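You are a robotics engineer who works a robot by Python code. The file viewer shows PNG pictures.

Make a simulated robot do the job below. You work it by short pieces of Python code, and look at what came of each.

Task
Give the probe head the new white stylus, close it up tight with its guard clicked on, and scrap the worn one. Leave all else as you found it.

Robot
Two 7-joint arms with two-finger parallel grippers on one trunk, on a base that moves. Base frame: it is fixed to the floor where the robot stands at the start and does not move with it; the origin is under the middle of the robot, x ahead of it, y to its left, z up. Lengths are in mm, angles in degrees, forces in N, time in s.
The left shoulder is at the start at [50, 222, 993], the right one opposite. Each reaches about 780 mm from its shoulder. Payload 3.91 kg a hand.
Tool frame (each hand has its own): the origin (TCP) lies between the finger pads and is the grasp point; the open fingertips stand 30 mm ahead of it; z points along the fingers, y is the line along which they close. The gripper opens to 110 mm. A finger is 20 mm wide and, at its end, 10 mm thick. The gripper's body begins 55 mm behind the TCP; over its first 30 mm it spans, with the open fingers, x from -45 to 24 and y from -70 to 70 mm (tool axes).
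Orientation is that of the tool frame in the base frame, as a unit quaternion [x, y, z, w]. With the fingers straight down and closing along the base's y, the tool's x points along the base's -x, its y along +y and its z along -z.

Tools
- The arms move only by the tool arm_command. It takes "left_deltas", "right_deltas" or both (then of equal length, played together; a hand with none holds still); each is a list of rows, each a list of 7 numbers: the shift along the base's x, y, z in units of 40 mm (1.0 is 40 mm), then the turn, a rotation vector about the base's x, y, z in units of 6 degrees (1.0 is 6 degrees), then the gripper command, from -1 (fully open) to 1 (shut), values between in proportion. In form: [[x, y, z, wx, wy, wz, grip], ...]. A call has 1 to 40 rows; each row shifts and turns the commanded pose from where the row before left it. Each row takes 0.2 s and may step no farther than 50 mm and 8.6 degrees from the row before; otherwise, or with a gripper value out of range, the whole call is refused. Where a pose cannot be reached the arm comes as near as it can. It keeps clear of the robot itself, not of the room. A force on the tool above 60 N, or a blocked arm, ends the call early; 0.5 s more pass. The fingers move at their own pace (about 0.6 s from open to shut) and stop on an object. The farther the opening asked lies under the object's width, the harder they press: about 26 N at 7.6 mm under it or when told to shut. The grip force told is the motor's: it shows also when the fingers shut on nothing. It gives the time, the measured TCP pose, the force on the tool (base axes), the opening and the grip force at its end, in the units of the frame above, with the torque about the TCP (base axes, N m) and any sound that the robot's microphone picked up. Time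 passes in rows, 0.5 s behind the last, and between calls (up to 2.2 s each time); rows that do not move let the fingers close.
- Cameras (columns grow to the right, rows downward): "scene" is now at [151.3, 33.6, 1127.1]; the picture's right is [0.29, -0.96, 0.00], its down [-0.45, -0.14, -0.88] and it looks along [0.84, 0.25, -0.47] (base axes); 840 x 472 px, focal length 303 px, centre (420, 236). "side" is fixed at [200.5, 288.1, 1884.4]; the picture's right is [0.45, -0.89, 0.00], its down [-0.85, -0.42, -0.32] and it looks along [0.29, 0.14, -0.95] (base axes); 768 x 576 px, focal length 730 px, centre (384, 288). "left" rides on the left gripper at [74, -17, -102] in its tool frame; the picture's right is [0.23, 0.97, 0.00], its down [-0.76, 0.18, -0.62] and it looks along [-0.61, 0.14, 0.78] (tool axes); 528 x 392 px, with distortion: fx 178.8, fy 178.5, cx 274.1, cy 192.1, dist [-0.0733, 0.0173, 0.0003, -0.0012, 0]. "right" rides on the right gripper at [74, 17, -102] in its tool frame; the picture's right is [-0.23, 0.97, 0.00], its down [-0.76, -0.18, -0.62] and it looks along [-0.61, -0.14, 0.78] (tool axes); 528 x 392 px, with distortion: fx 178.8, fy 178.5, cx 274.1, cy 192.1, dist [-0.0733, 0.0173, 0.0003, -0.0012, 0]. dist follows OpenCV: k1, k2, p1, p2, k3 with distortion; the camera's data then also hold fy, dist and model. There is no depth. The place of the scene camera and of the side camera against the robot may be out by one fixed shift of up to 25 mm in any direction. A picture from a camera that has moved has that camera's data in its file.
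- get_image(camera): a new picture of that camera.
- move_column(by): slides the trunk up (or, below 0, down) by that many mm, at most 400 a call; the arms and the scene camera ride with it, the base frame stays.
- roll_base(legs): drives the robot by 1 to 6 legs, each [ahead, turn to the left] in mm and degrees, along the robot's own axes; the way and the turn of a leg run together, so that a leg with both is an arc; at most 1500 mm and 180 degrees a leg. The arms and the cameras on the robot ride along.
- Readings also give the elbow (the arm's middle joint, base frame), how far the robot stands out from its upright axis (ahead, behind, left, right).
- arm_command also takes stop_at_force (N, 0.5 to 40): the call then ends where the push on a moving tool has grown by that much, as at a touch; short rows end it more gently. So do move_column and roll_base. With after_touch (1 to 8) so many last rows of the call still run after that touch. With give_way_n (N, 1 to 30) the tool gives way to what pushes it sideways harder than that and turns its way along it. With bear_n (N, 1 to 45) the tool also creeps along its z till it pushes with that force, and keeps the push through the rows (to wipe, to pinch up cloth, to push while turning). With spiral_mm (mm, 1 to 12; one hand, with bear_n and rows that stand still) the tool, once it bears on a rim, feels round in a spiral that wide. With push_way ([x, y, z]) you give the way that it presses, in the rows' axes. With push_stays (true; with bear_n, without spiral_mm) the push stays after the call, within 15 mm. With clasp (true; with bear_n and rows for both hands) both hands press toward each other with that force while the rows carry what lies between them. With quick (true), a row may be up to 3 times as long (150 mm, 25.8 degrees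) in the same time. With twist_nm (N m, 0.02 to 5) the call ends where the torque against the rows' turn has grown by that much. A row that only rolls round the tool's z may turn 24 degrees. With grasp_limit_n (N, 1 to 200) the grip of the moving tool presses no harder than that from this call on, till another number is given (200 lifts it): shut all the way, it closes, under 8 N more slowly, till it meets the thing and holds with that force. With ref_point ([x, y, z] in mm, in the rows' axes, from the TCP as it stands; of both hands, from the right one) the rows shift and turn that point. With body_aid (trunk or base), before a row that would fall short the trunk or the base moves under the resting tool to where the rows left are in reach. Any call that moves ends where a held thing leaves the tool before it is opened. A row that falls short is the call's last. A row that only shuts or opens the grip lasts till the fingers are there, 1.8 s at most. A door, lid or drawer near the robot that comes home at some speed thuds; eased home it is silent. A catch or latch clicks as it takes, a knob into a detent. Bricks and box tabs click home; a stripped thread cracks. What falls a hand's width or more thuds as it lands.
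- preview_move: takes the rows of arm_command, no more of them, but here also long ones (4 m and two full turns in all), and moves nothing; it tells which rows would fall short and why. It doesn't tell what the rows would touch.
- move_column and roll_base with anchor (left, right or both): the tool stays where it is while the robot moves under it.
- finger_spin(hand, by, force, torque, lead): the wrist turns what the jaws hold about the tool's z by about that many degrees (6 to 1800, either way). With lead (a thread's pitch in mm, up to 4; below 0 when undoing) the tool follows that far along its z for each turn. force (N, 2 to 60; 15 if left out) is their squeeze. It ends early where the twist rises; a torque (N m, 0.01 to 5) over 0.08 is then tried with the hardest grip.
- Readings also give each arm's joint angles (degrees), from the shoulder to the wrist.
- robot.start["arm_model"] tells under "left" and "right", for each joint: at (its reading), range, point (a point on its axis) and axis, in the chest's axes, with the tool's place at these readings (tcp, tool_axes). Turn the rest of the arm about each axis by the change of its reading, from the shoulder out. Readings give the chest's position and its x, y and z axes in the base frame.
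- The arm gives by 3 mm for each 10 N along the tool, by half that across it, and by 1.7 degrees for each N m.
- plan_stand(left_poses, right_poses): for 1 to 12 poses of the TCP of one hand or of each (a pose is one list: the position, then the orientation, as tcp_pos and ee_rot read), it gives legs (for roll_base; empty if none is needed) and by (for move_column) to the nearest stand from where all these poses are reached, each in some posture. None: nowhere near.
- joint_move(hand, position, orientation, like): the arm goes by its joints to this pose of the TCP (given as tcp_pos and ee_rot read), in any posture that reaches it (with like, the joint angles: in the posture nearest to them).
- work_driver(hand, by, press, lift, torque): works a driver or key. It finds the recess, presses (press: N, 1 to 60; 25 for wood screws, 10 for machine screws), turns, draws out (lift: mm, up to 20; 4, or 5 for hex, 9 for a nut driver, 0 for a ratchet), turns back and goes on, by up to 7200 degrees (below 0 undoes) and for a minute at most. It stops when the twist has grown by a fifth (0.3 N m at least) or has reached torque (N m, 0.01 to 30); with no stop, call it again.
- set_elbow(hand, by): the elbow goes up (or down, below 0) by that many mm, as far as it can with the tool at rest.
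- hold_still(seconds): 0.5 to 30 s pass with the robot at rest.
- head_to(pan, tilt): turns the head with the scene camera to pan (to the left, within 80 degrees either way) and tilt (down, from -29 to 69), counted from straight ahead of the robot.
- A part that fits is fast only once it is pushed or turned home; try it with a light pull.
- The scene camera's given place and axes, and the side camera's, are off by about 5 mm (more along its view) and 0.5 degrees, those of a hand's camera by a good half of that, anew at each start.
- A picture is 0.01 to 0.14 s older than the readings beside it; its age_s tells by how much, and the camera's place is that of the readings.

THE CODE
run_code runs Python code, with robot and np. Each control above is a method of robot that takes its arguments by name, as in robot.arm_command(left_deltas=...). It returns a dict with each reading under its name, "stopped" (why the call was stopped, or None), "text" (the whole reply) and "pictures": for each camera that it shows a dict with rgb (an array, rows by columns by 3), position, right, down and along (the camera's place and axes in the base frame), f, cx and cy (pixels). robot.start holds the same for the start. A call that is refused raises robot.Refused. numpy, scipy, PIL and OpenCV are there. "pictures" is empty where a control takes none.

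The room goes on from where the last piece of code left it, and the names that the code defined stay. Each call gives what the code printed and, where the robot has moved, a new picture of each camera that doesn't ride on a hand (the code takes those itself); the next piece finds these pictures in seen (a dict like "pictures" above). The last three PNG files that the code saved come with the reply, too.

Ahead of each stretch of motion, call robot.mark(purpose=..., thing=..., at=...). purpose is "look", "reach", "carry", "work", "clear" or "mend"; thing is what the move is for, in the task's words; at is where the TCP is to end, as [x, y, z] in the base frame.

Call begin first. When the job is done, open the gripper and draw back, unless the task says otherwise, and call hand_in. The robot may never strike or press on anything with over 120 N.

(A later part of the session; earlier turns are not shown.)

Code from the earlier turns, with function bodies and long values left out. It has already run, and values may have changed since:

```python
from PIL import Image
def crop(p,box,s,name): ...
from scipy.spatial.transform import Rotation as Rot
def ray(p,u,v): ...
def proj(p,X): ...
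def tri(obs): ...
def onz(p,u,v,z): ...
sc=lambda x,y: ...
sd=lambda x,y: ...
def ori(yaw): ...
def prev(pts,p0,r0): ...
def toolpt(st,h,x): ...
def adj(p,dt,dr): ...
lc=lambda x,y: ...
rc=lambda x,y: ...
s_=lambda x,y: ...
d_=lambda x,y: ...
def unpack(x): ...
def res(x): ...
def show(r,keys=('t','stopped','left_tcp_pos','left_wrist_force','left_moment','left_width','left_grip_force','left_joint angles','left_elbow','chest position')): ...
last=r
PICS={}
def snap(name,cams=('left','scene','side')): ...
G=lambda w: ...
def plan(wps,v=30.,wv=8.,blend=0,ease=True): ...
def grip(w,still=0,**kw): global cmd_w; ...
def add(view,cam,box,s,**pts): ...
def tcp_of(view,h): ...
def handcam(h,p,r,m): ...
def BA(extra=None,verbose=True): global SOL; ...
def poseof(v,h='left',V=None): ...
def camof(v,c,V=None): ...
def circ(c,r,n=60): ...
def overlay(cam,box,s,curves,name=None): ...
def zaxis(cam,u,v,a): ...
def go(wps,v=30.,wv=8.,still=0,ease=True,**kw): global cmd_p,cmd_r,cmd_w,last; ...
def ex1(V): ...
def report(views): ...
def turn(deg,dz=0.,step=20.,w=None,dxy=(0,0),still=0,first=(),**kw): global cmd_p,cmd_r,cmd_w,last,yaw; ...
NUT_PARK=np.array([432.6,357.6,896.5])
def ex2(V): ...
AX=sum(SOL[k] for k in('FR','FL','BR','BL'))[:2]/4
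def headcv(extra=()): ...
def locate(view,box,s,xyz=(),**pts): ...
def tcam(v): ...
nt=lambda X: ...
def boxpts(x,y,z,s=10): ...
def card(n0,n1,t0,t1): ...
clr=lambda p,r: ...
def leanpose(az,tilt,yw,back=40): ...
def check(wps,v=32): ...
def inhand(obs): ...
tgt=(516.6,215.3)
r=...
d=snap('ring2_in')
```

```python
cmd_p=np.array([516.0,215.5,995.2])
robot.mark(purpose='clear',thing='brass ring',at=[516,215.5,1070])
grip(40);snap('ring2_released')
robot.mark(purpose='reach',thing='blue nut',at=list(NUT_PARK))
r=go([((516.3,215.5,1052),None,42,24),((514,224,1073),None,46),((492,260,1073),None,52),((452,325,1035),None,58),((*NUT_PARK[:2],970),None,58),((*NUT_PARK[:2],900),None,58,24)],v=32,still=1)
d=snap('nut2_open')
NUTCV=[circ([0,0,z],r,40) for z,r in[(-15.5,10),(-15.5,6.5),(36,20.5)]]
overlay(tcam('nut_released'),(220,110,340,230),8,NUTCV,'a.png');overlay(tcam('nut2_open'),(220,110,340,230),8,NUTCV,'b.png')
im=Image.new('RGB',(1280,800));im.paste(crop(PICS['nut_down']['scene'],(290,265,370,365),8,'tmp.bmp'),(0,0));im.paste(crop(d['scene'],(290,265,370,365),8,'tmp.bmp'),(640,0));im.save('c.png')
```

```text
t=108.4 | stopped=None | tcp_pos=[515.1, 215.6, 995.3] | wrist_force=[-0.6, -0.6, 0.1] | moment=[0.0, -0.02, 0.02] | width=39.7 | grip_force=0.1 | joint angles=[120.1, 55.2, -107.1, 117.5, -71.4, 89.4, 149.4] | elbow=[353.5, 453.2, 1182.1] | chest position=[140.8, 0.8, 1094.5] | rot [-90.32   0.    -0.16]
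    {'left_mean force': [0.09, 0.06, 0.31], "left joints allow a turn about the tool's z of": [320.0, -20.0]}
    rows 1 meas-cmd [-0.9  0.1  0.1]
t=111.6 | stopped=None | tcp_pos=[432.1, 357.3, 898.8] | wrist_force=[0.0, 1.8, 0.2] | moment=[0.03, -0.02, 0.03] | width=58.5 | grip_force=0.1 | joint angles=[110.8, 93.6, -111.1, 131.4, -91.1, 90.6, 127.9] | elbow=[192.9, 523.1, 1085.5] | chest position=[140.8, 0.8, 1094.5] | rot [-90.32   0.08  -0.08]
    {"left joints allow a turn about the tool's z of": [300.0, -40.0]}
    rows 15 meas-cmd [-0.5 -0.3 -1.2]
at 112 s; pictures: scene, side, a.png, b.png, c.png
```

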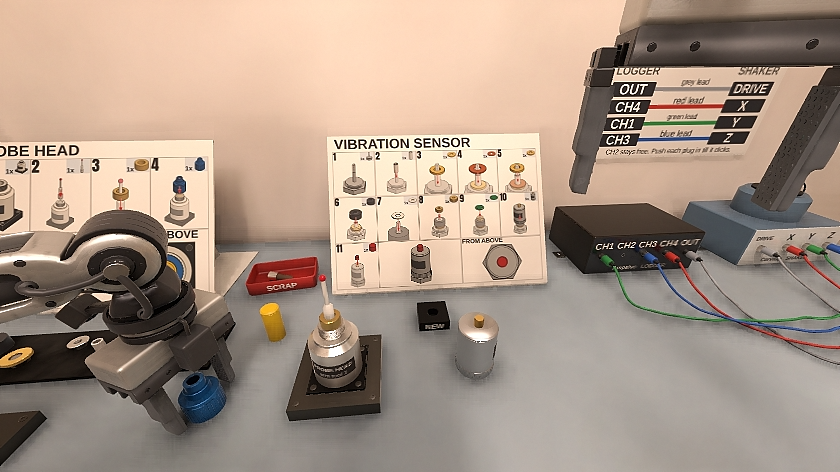

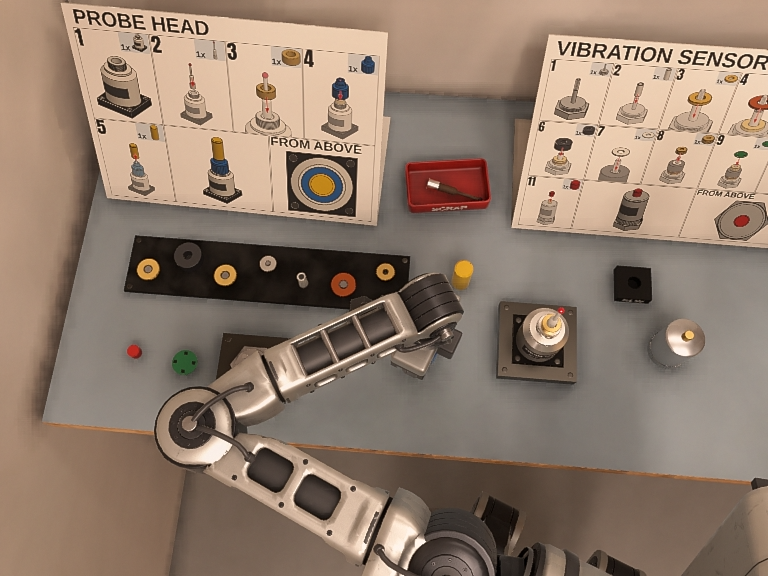

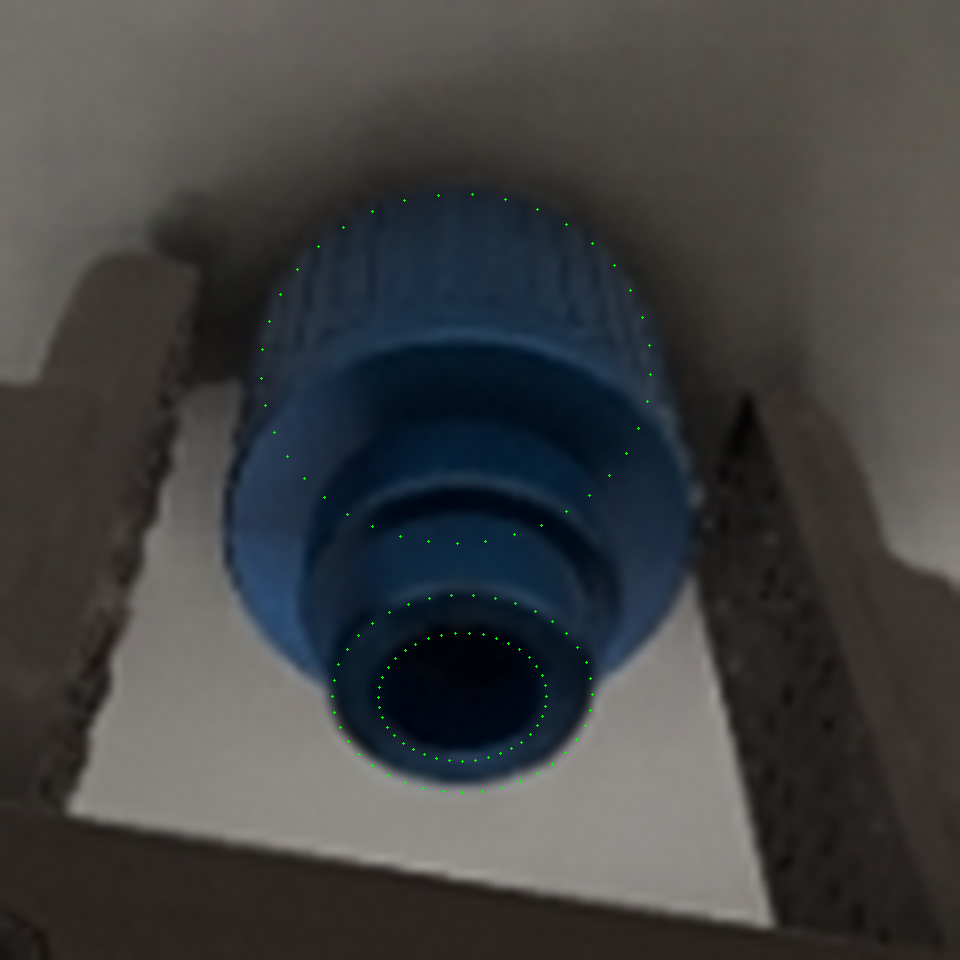

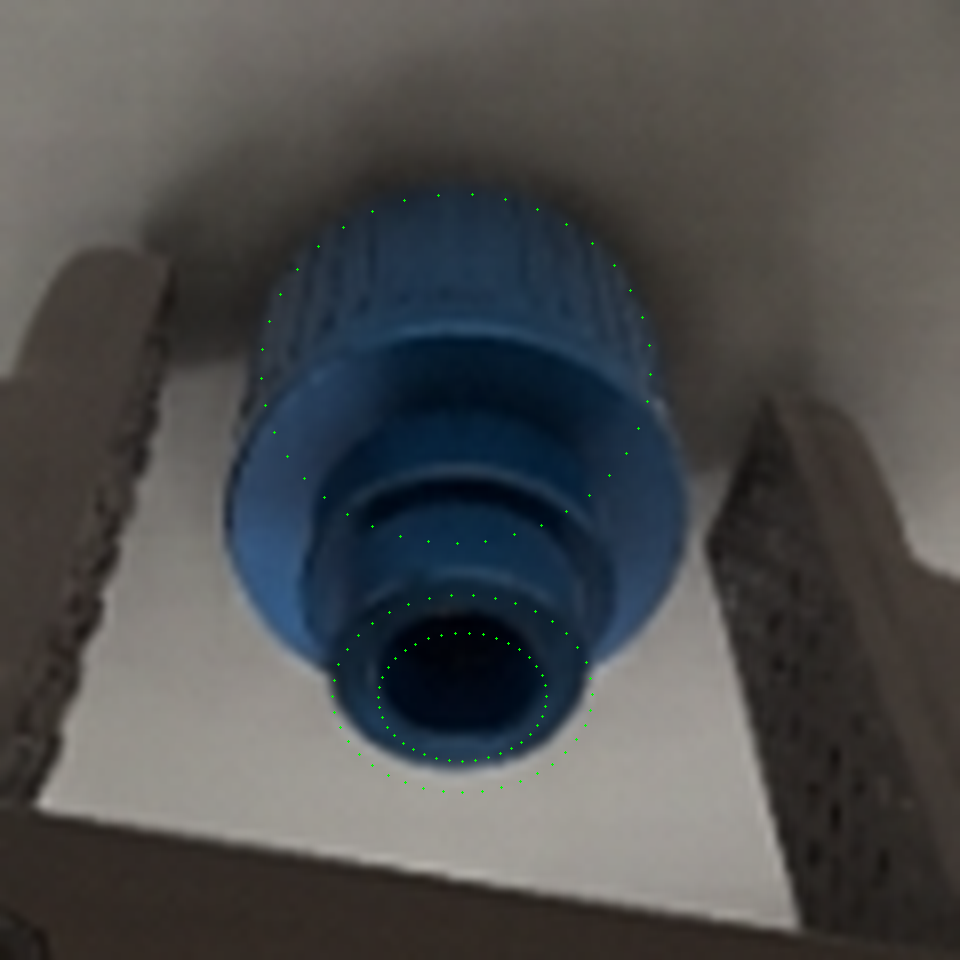

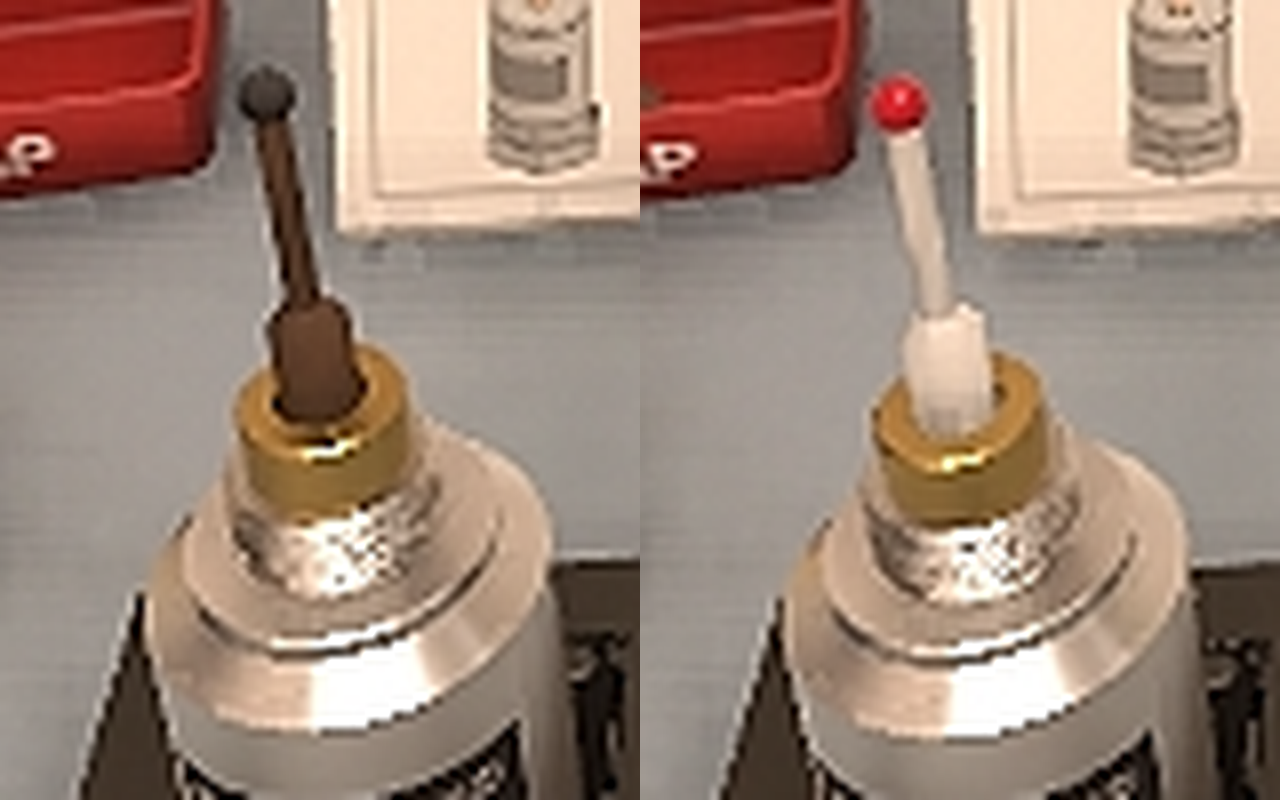

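```python
cmd_p=np.array([432.7,358.1,898.9])
r=go([((432.6,357.7,897),None,0)],still=3)
snap('nut2_held')
robot.mark(purpose='carry',thing='blue nut',at=[*AX,992])
if 39<r['left_width']<42:
    r=go([((432.6,357.7,965),None,None),((452,325,1045),None,None),((490,262,1086),ori(280),None),((513,222,1085),ori(285),None,24),((*AX,1076),None,None,12),((*AX,1052),None,None,14)],v=32,still=1);yaw=285.
d=snap('nut2_over')
overlay(tcam('nut2_over'),(220,110,340,230),8,NUTCV,'a.png')
overlay(camof('nut2_over','left'),(200,60,350,220),7,headcv(),'b.png');crop(d['scene'],(280,235,380,365),8,'c.png')
```

```text
t=112.5 | stopped=None | tcp_pos=[431.8, 356.9, 899.0] | wrist_force=[-0.3, 0.2, 3.2] | moment=[-0.01, 0.05, 0.0] | width=40.5 | grip_force=25.6 | joint angles=[110.7, 93.6, -111.0, 131.5, -91.2, 90.6, 128.0] | elbow=[192.9, 523.1, 1085.5] | chest position=[140.7, 0.6, 1094.5] | rot [-90.32   0.08  -0.08]
    {'left_mean force': [-0.43, 0.71, 2.33], "left joints allow a turn about the tool's z of": [300.0, -40.0]}
    rows 4 meas-cmd [-0.8 -0.8  2. ]
t=115.8 | stopped=None | tcp_pos=[516.5, 214.9, 1053.4] | wrist_force=[-0.2, -0.1, -0.8] | moment=[-0.02, 0.01, -0.01] | width=40.5 | grip_force=25.7 | joint angles=[126.3, 53.1, -104.1, 112.4, -64.3, 96.0, 162.8] | elbow=[351.3, 447.9, 1202.8] | chest position=[140.8, 0.8, 1094.5] | rot [-75.37   0.21  -0.27]
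    {"left joints allow a turn about the tool's z of": [340.0, -10.0]}
    rows 15 meas-cmd [-0.32 -0.43  1.4 ]
at 116 s; pictures: scene, side, a.png, b.png, c.png
```

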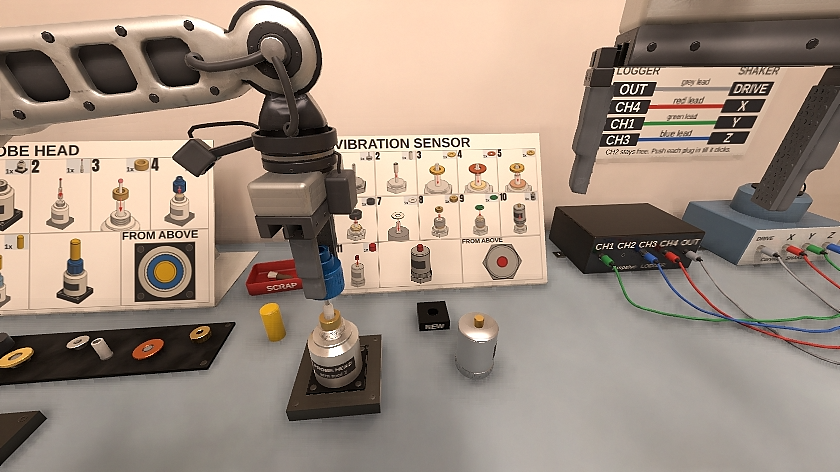

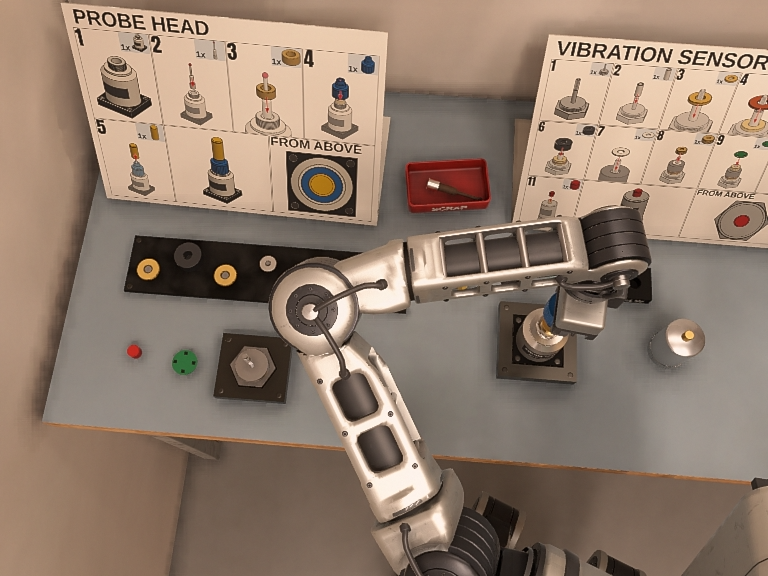

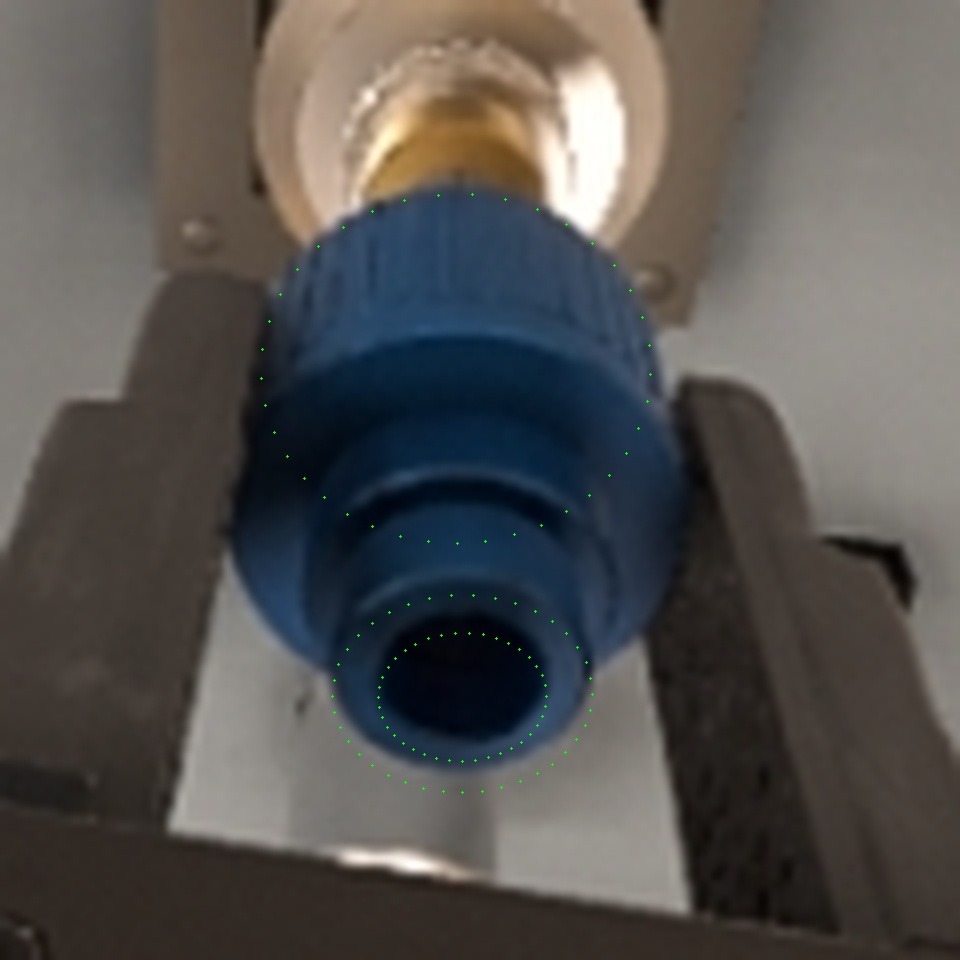

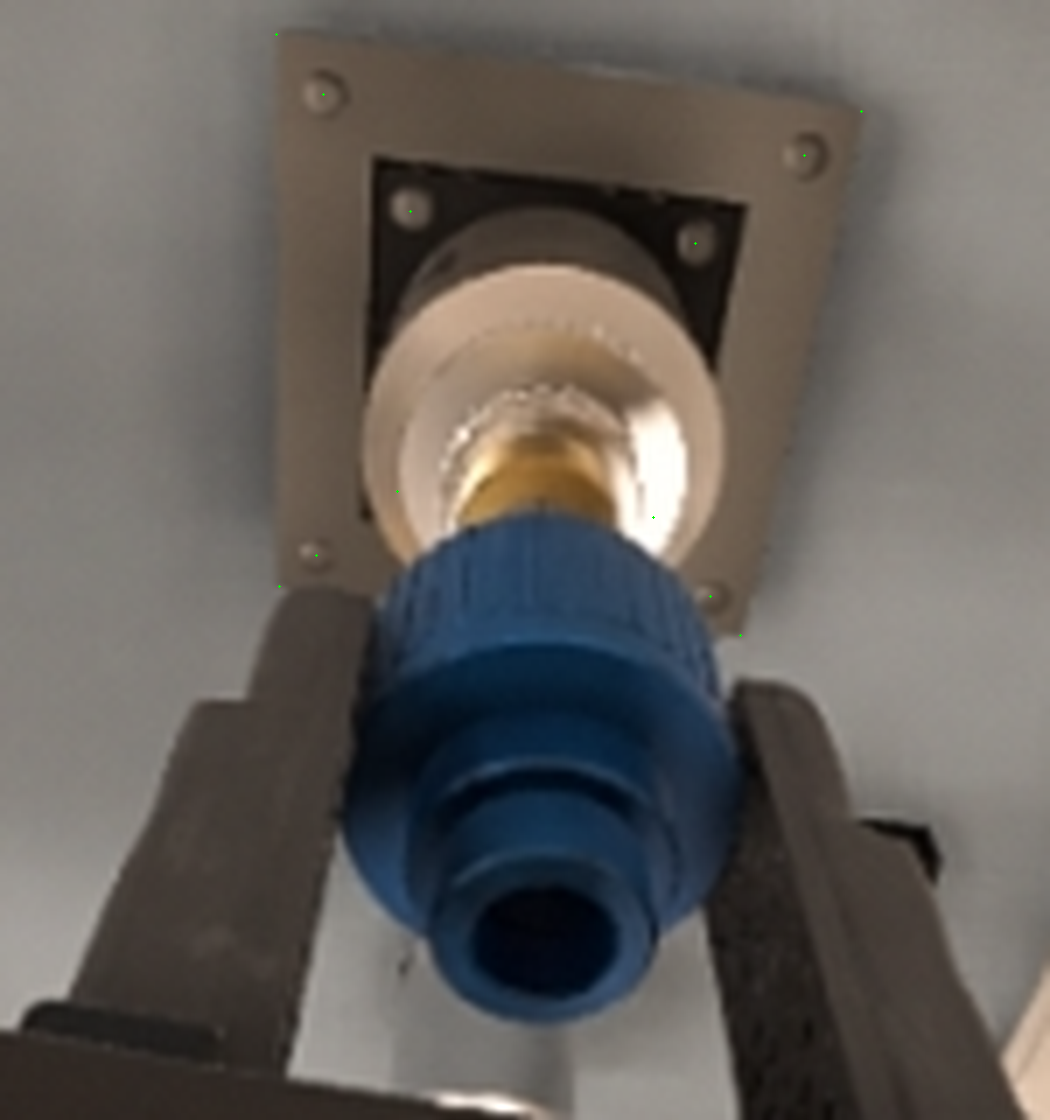

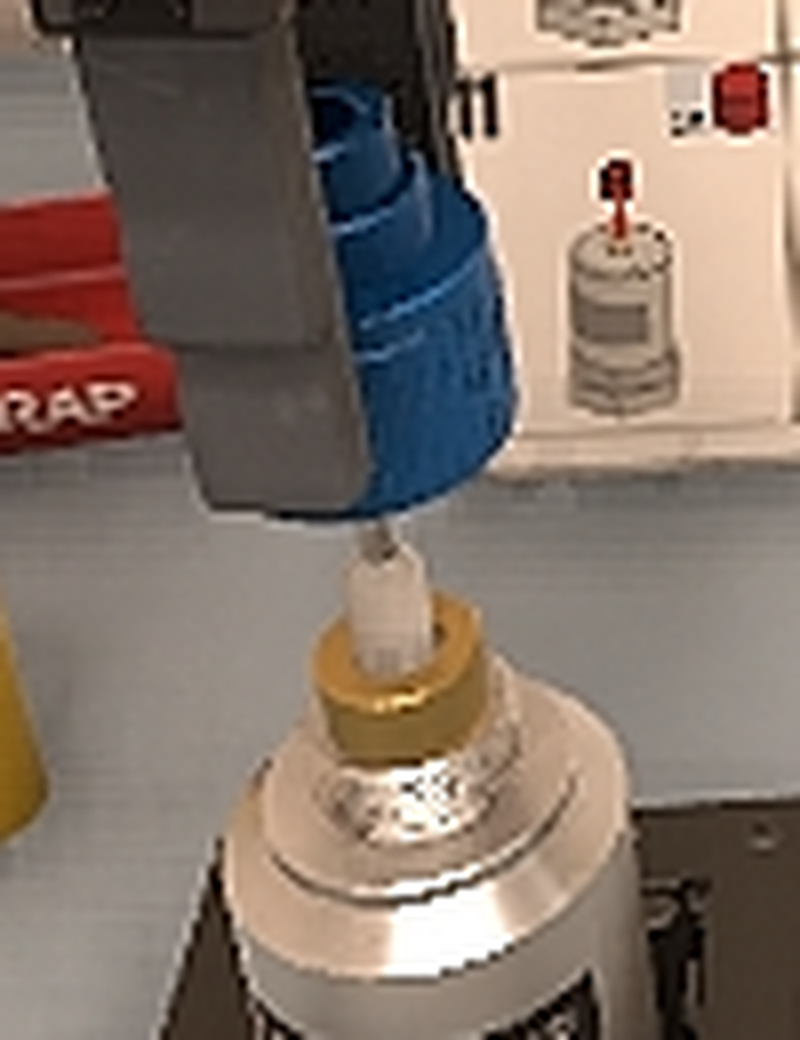

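```python
cmd_p=locate('nut2_over',(200,60),7,FL=(275,33),BL=(862,111),BR=(743,636),sFL=(324,93),sBL=(805,155),sBR=(711,596),bFL=(411,208),bBL=(697,241),sFR=(314,553))
r=go([((516.6,215.4,1046),None,None,5),((516.6,215.4,1005),None,None,5)],ease=False,stop_at_force=4)
d=snap('nut2_low')
overlay(camof('nut2_low','left'),(200,60,350,220),7,headcv([(1029,4)]),'b.png');crop(d['scene'],(280,235,380,365),8,'c.png')
```

```text
nut2_over located [ 516.59  214.65 1053.22] cost 3.6 off axis [-0.23 -0.68]
t=118.2 | stopped=None | tcp_pos=[516.6, 216.0, 1005.7] | wrist_force=[-0.8, -0.2, -0.8] | moment=[-0.02, 0.02, 0.0] | width=40.5 | grip_force=26.4 | joint angles=[121.3, 54.9, -106.6, 116.6, -69.9, 90.6, 164.0] | elbow=[353.6, 454.7, 1186.8] | chest position=[140.9, 0.8, 1094.5] | rot [-75.37   0.21  -0.27]
    {"left joints allow a turn about the tool's z of": [340.0, -10.0]}
    rows 10 meas-cmd [0.  0.6 0.7]
at 118 s; pictures: scene, side, b.png, c.png
```

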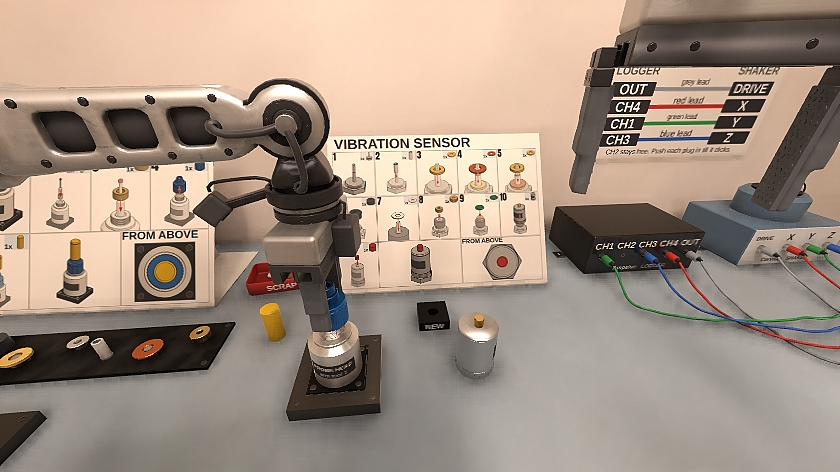

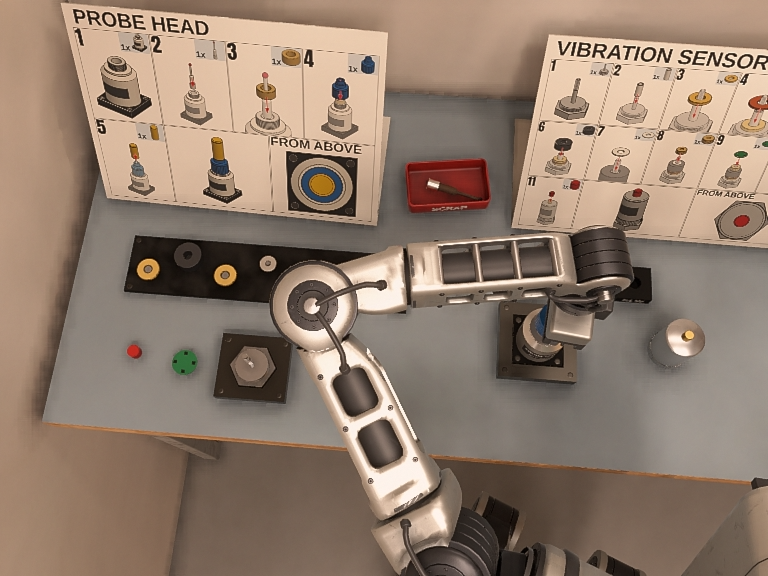

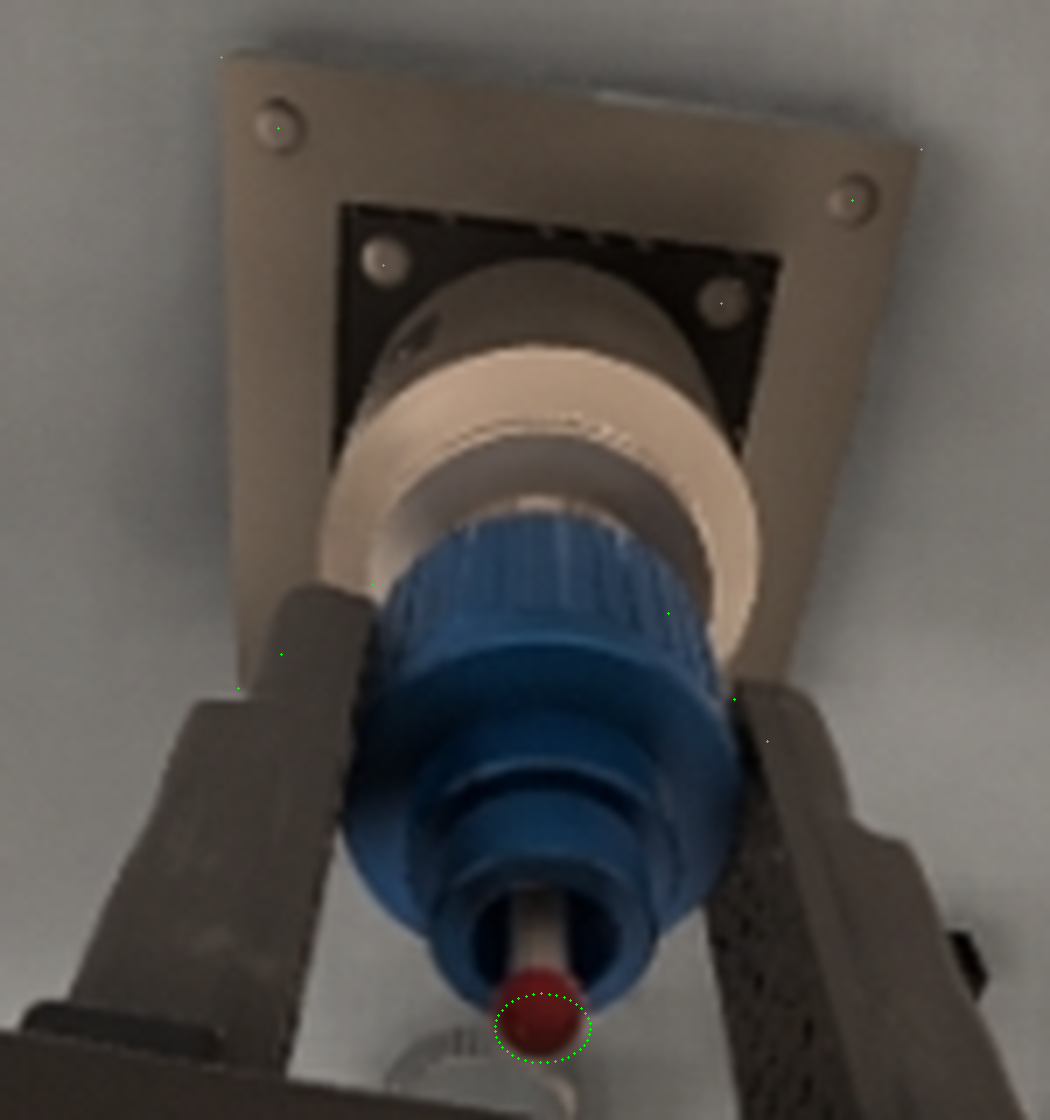

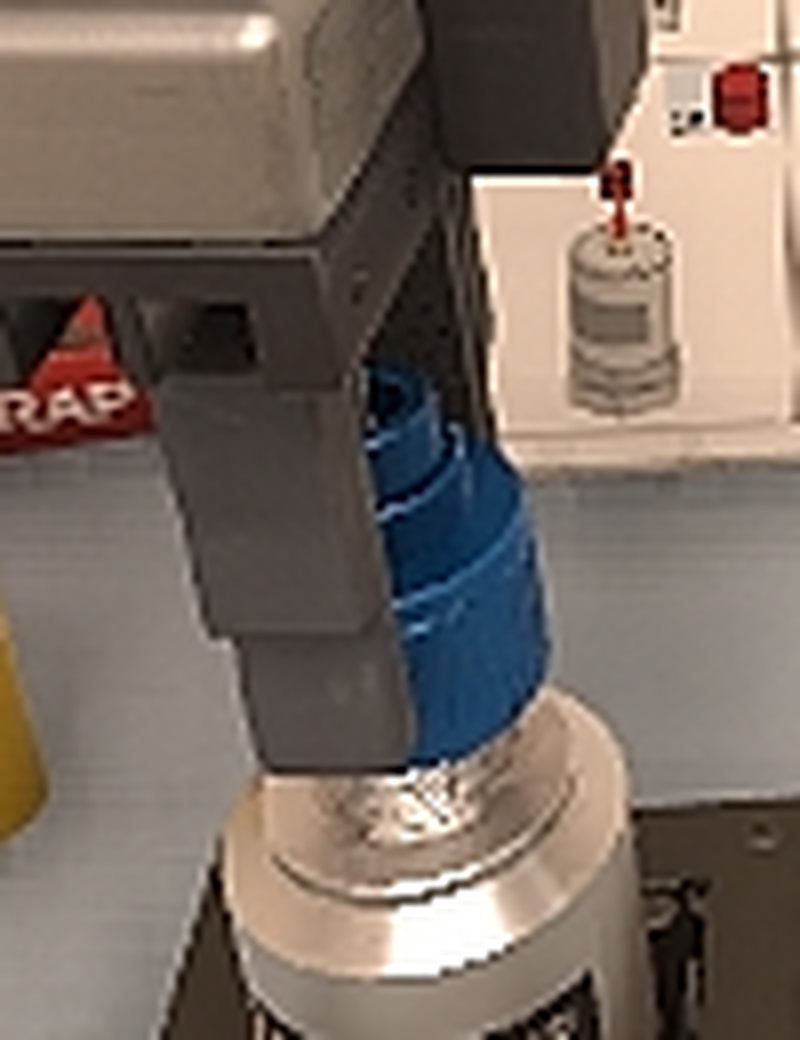

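```python
cmd_p=locate('nut2_low',(200,60),7,FL=(222,56),BL=(921,148),sFL=(280,127),sBL=(853,199),bFL=(385,261),bBL=(723,301))
cmd_r=Rot.from_quat(last['left_ee_rot'])
r=go([((516.75,215.4,1003),ori(285),None,2),((516.75,215.4,988),None,None,1.8)],ease=False,stop_at_force=5)
d=snap('nut2_on')
overlay(camof('nut2_on','left'),(200,60,350,220),7,headcv([(1029,4)]),'b.png');crop(d['scene'],(260,220,400,400),5,'c.png')
```

```text
nut2_low located [ 516.63  215.7  1006.03] cost 1.6 off axis [-0.18  0.38]
t=120.4 | stopped=stopped in row 8 (left hand): the force on the tool changed by as much as was asked; the commanded pose now lies on the row's line, as far along as the tool got | tcp_pos=[516.1, 216.6, 994.9] | wrist_force=[1.8, 0.7, -0.3] | moment=[-0.06, 0.12, 0.01] | width=40.5 | grip_force=25.9 | joint angles=[120.0, 55.2, -107.3, 117.7, -71.8, 89.2, 164.9] | elbow=[356.5, 456.6, 1179.7] | chest position=[140.9, 0.8, 1094.5] | rot [-74.79  -0.09  -0.07]
    {"left joints allow a turn about the tool's z of": [340.0, -10.0], 'stopped in row 8 (left hand)': "the force on the tool changed by as much as was asked; the commanded pose now lies on the row's line, as far along as the tool got"}
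    rows 10 meas-cmd [-0.65  1.2   6.9 ]
    (cmd z reset to measured)
at 120 s; pictures: scene, side, b.png, c.png
```

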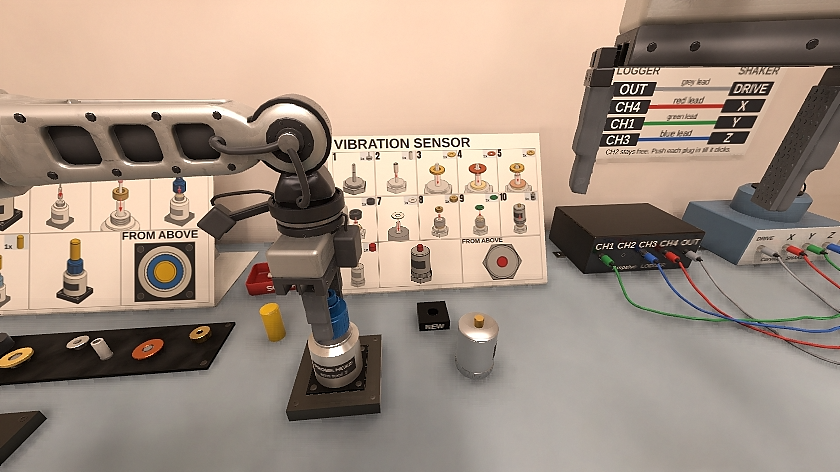

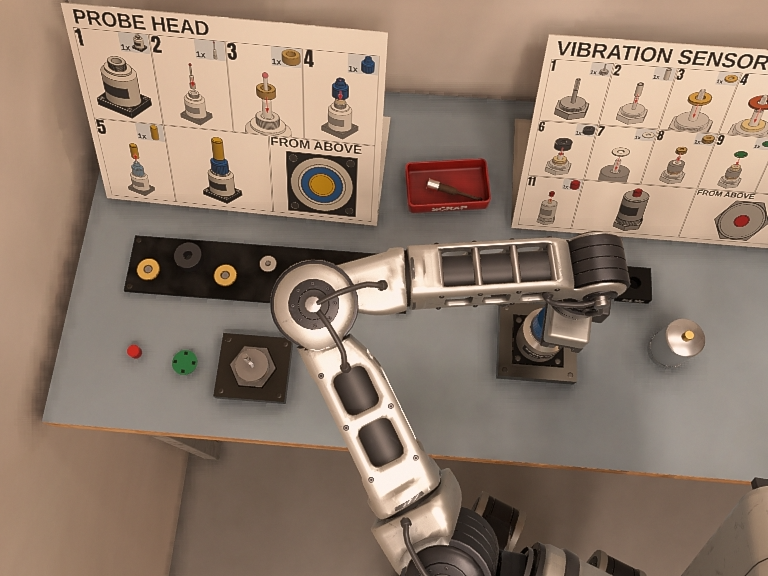

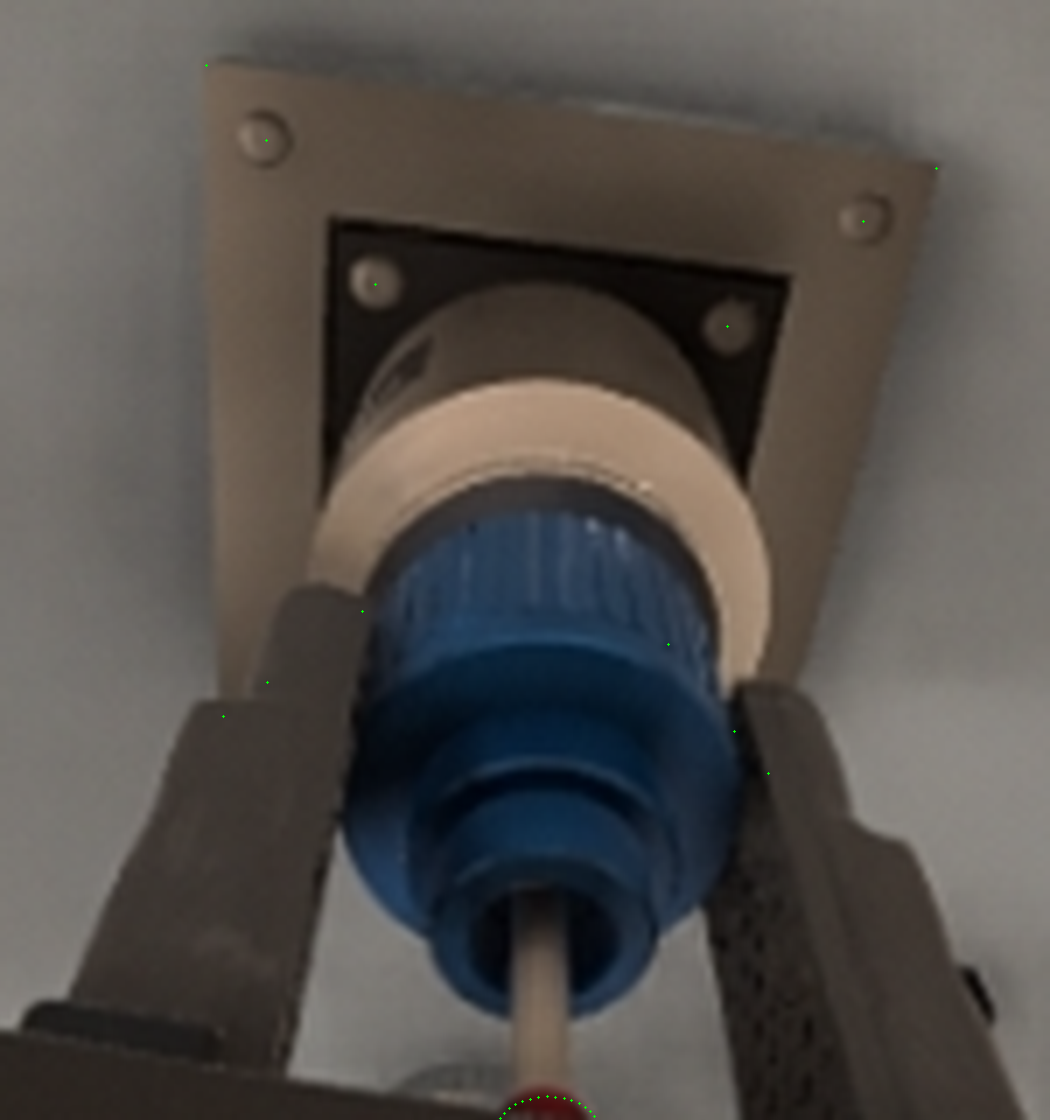

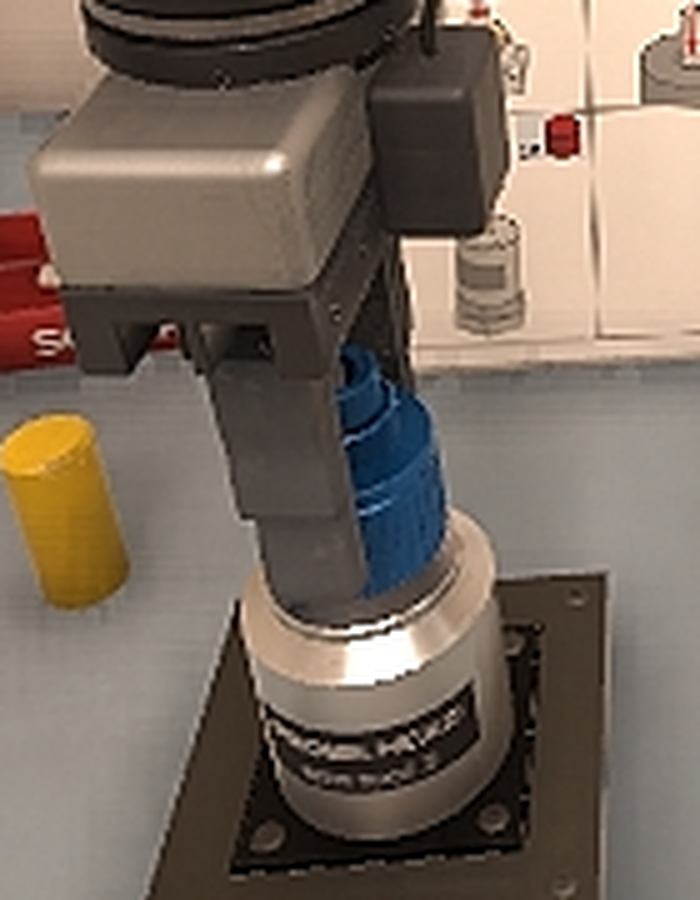

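```python
robot.mark(purpose='work',thing='blue nut',at=[*AX,987])
r=go([(cmd_p+[0.25,0,-1.5],None,None)],still=1)
r=turn(-300,dz=-2.1,step=20,first=(6,12),still=3,twist_nm=0.35)
d=snap('nut2_300')
overlay(camof('nut2_300','left'),(200,60,350,220),7,headcv([(1029,4)]),'b.png');crop(d['scene'],(260,220,400,400),5,'c.png')
```

```text
t=120.8 | stopped=None | tcp_pos=[516.2, 216.6, 994.9] | wrist_force=[0.5, 0.2, 2.3] | moment=[-0.08, 0.17, 0.05] | width=40.5 | grip_force=26.0 | joint angles=[120.0, 55.2, -107.3, 117.6, -71.7, 89.2, 164.8] | elbow=[356.5, 456.6, 1179.7] | chest position=[140.8, 0.8, 1094.5] | rot [-74.79  -0.09  -0.07]
    {"left joints allow a turn about the tool's z of": [340.0, -10.0]}
    rows 2 meas-cmd [-0.8  1.2  1.5]
t=124.9 | stopped=None | tcp_pos=[516.3, 215.9, 992.4] | wrist_force=[-2.2, -0.5, 2.5] | moment=[-0.11, 0.0, 0.01] | width=40.5 | grip_force=25.9 | joint angles=[103.4, 56.4, -87.9, 117.6, -77.1, 98.3, -132.8] | elbow=[367.0, 461.7, 1135.7] | chest position=[140.4, 0.7, 1094.4] | rot [-15.06   0.    -0.  ]
    {'left_mean force': [-2.13, -0.37, 2.75], "left joints allow a turn about the tool's z of": [40.0, -310.0]}
    yaw cmd -15.0 meas-cmd [-0.7  0.5  1.1]
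at 125 s; pictures: scene, side, b.png, c.png
```

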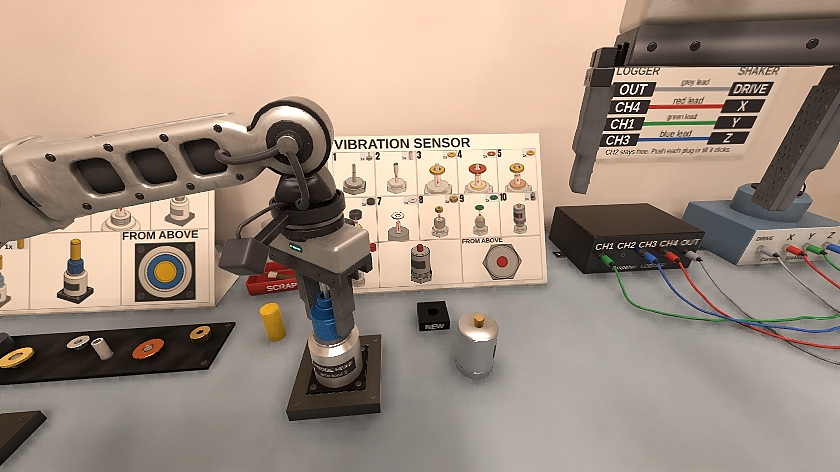

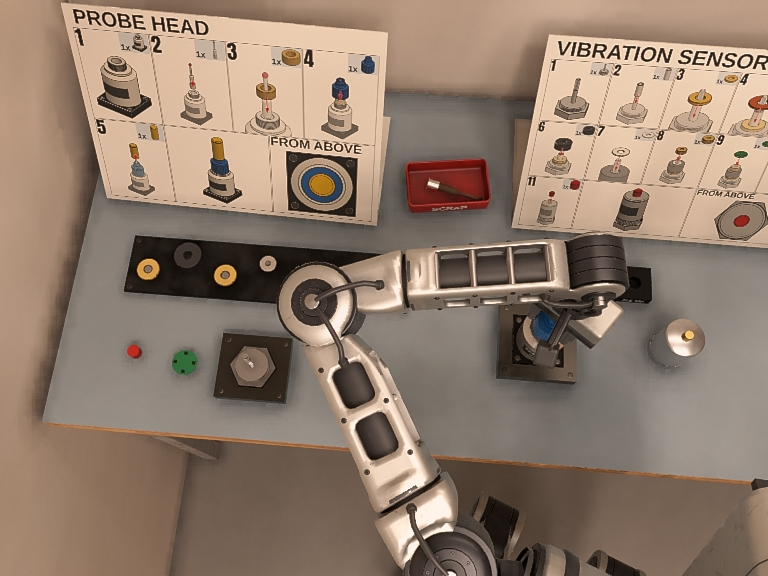

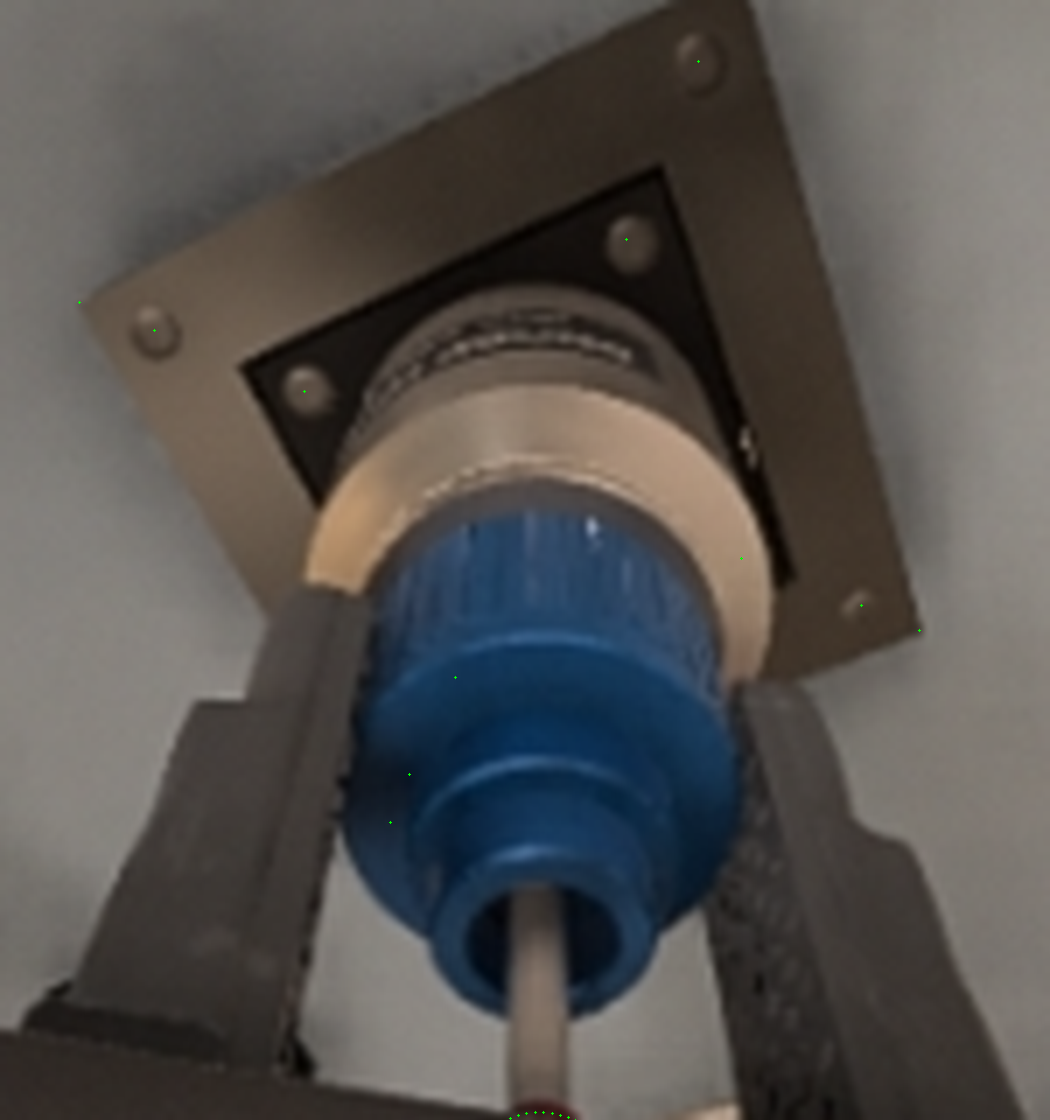

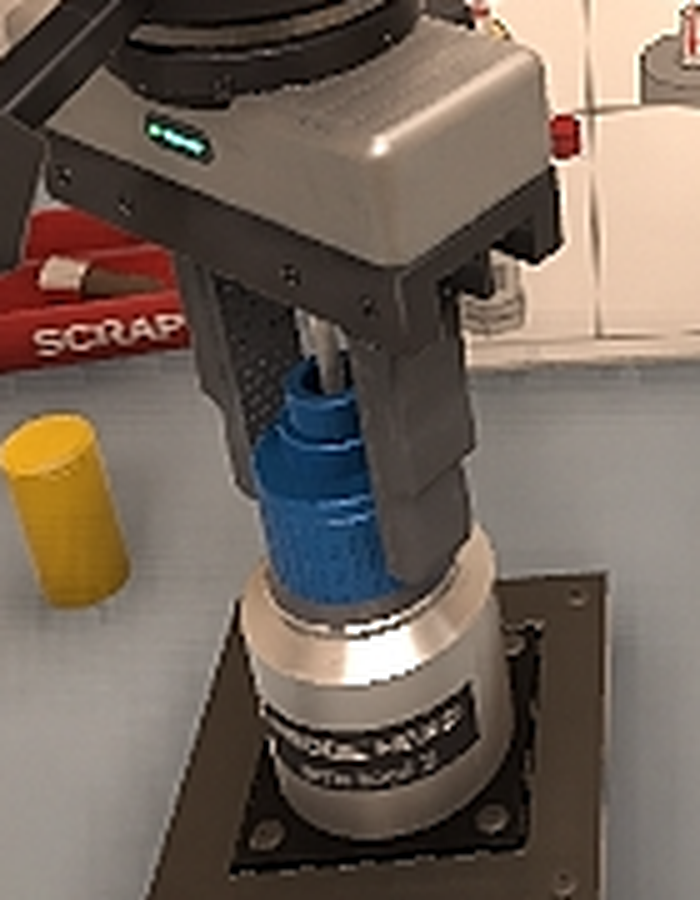

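```python
tot=300
for k in range(2):
    grip(50)
    m=np.array(last['left_tcp_pos'])
    turn(290,step=23,first=(12,),dz=0.4)
    grip(0,still=1)
    f=np.array(last['left_mean force'])
    r=turn(-290,dz=-2.2,step=21,first=(10,),dxy=(np.clip(f[0]*.15,-.6,.6),0),still=2,twist_nm=0.35)
    if r['stopped']: break
    tot+=290
d=snap('nut2_880');print(tot)
overlay(camof('nut2_880','left'),(200,60,350,220),7,headcv([(1029,4)]),'b.png');crop(d['scene'],(260,220,400,400),5,'c.png')
```

```text
t=125.9 | stopped=None | tcp_pos=[516.2, 215.9, 992.4] | wrist_force=[-0.3, -0.4, 0.1] | moment=[-0.02, 0.02, -0.02] | width=50.1 | grip_force=0.0 | joint angles=[103.4, 56.4, -87.8, 117.8, -77.2, 98.3, -132.8] | elbow=[366.5, 461.0, 1137.3] | chest position=[140.8, 0.8, 1094.4] | rot [-15.17   0.    -0.  ]
    {'left_mean force': [-0.03, 0.03, -0.07], "left joints allow a turn about the tool's z of": [40.0, -310.0]}
    rows 1 meas-cmd [-0.8  0.5  1.1]
t=129.2 | stopped=None | tcp_pos=[518.8, 216.2, 991.4] | wrist_force=[0.3, -0.2, -0.6] | moment=[0.0, -0.01, 0.01] | width=50.1 | grip_force=0.1 | joint angles=[118.2, 55.4, -105.7, 117.9, -73.1, 89.6, 155.6] | elbow=[358.5, 454.9, 1175.9] | chest position=[141.7, 0.1, 1095.0] | rot [-84.73  -0.47   0.35]
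    {"left joints allow a turn about the tool's z of": [330.0, -20.0]}
    yaw cmd 275.0 meas-cmd [ 1.8  0.8 -0.3]
t=130.0 | stopped=None | tcp_pos=[518.0, 216.8, 991.6] | wrist_force=[0.6, 0.5, -0.1] | moment=[0.0, 0.02, -0.03] | width=41.3 | grip_force=25.9 | joint angles=[118.1, 55.5, -105.6, 118.1, -73.1, 89.6, 155.5] | elbow=[357.2, 455.6, 1177.6] | chest position=[141.6, 0.0, 1094.9] | rot [-84.97  -0.64   0.19]
    {'left_mean force': [-0.6, -0.2, 0.24], "left joints allow a turn about the tool's z of": [330.0, -20.0]}
    rows 2 meas-cmd [ 1.   1.4 -0.1]
t=133.4 | stopped=None | tcp_pos=[517.5, 216.0, 989.3] | wrist_force=[0.0, 0.6, 4.9] | moment=[-0.01, 0.06, 0.01] | width=41.1 | grip_force=26.2 | joint angles=[101.8, 56.1, -86.5, 117.8, -78.1, 99.0, -132.5] | elbow=[369.5, 458.3, 1131.3] | chest position=[141.0, -0.0, 1093.2] | rot [-15.29   0.05   0.47]
    {'left_mean force': [-0.14, -0.25, 4.65], "left joints allow a turn about the tool's z of": [40.0, -310.0]}
    yaw cmd -15.0 meas-cmd [ 0.59  0.6  -0.2 ]
t=134.4 | stopped=None | tcp_pos=[517.4, 216.0, 989.3] | wrist_force=[0.5, -0.7, -0.3] | moment=[0.0, -0.04, 0.01] | width=50.3 | grip_force=0.1 | joint angles=[101.8, 56.1, -86.5, 117.8, -78.1, 99.0, -132.7] | elbow=[369.5, 458.3, 1131.3] | chest position=[141.2, 0.1, 1093.2] | rot [-15.4   -0.06   0.45]
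    {'left_mean force': [0.49, -0.07, -0.11], "left joints allow a turn about the tool's z of": [40.0, -310.0]}
    rows 1 meas-cmd [ 0.49  0.6  -0.2 ]
t=137.7 | stopped=None | tcp_pos=[515.8, 216.4, 987.8] | wrist_force=[-0.5, 0.2, 0.2] | moment=[0.02, 0.0, 0.01] | width=50.3 | grip_force=0.0 | joint angles=[115.8, 56.0, -103.4, 118.3, -74.1, 90.5, 155.7] | elbow=[360.9, 456.4, 1167.8] | chest position=[141.2, 0.1, 1093.3] | rot [-85.06  -0.4    0.1 ]
    {"left joints allow a turn about the tool's z of": [330.0, -20.0]}
    yaw cmd 275.0 meas-cmd [-1.11  1.   -2.1 ]
t=138.4 | stopped=None | tcp_pos=[515.9, 216.5, 987.6] | wrist_force=[0.5, 0.4, 0.4] | moment=[0.01, 0.05, -0.01] | width=41.3 | grip_force=26.0 | joint angles=[115.7, 56.0, -103.4, 118.2, -74.1, 90.6, 155.7] | elbow=[360.9, 456.4, 1167.8] | chest position=[141.2, 0.1, 1093.3] | rot [-85.06  -0.48   0.18]
    {'left_mean force': [0.31, 0.01, 0.16], "left joints allow a turn about the tool's z of": [330.0, -20.0]}
    rows 2 meas-cmd [-1.01  1.1  -2.3 ]
t=141.9 | stopped=None | tcp_pos=[516.4, 217.0, 985.9] | wrist_force=[-3.5, 1.6, 2.5] | moment=[-0.02, 0.03, 0.05] | width=41.3 | grip_force=26.5 | joint angles=[100.2, 56.3, -85.5, 117.9, -78.9, 99.2, -132.4] | elbow=[370.5, 457.2, 1130.6] | chest position=[140.7, 0.2, 1093.7] | rot [-15.17   0.17   0.48]
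    {'left_mean force': [-2.67, 1.31, 2.85], "left joints allow a turn about the tool's z of": [40.0, -310.0]}
    yaw cmd -15.0 meas-cmd [-0.56  1.6  -1.8 ]
880
at 142 s; pictures: scene, side, b.png, c.png
```

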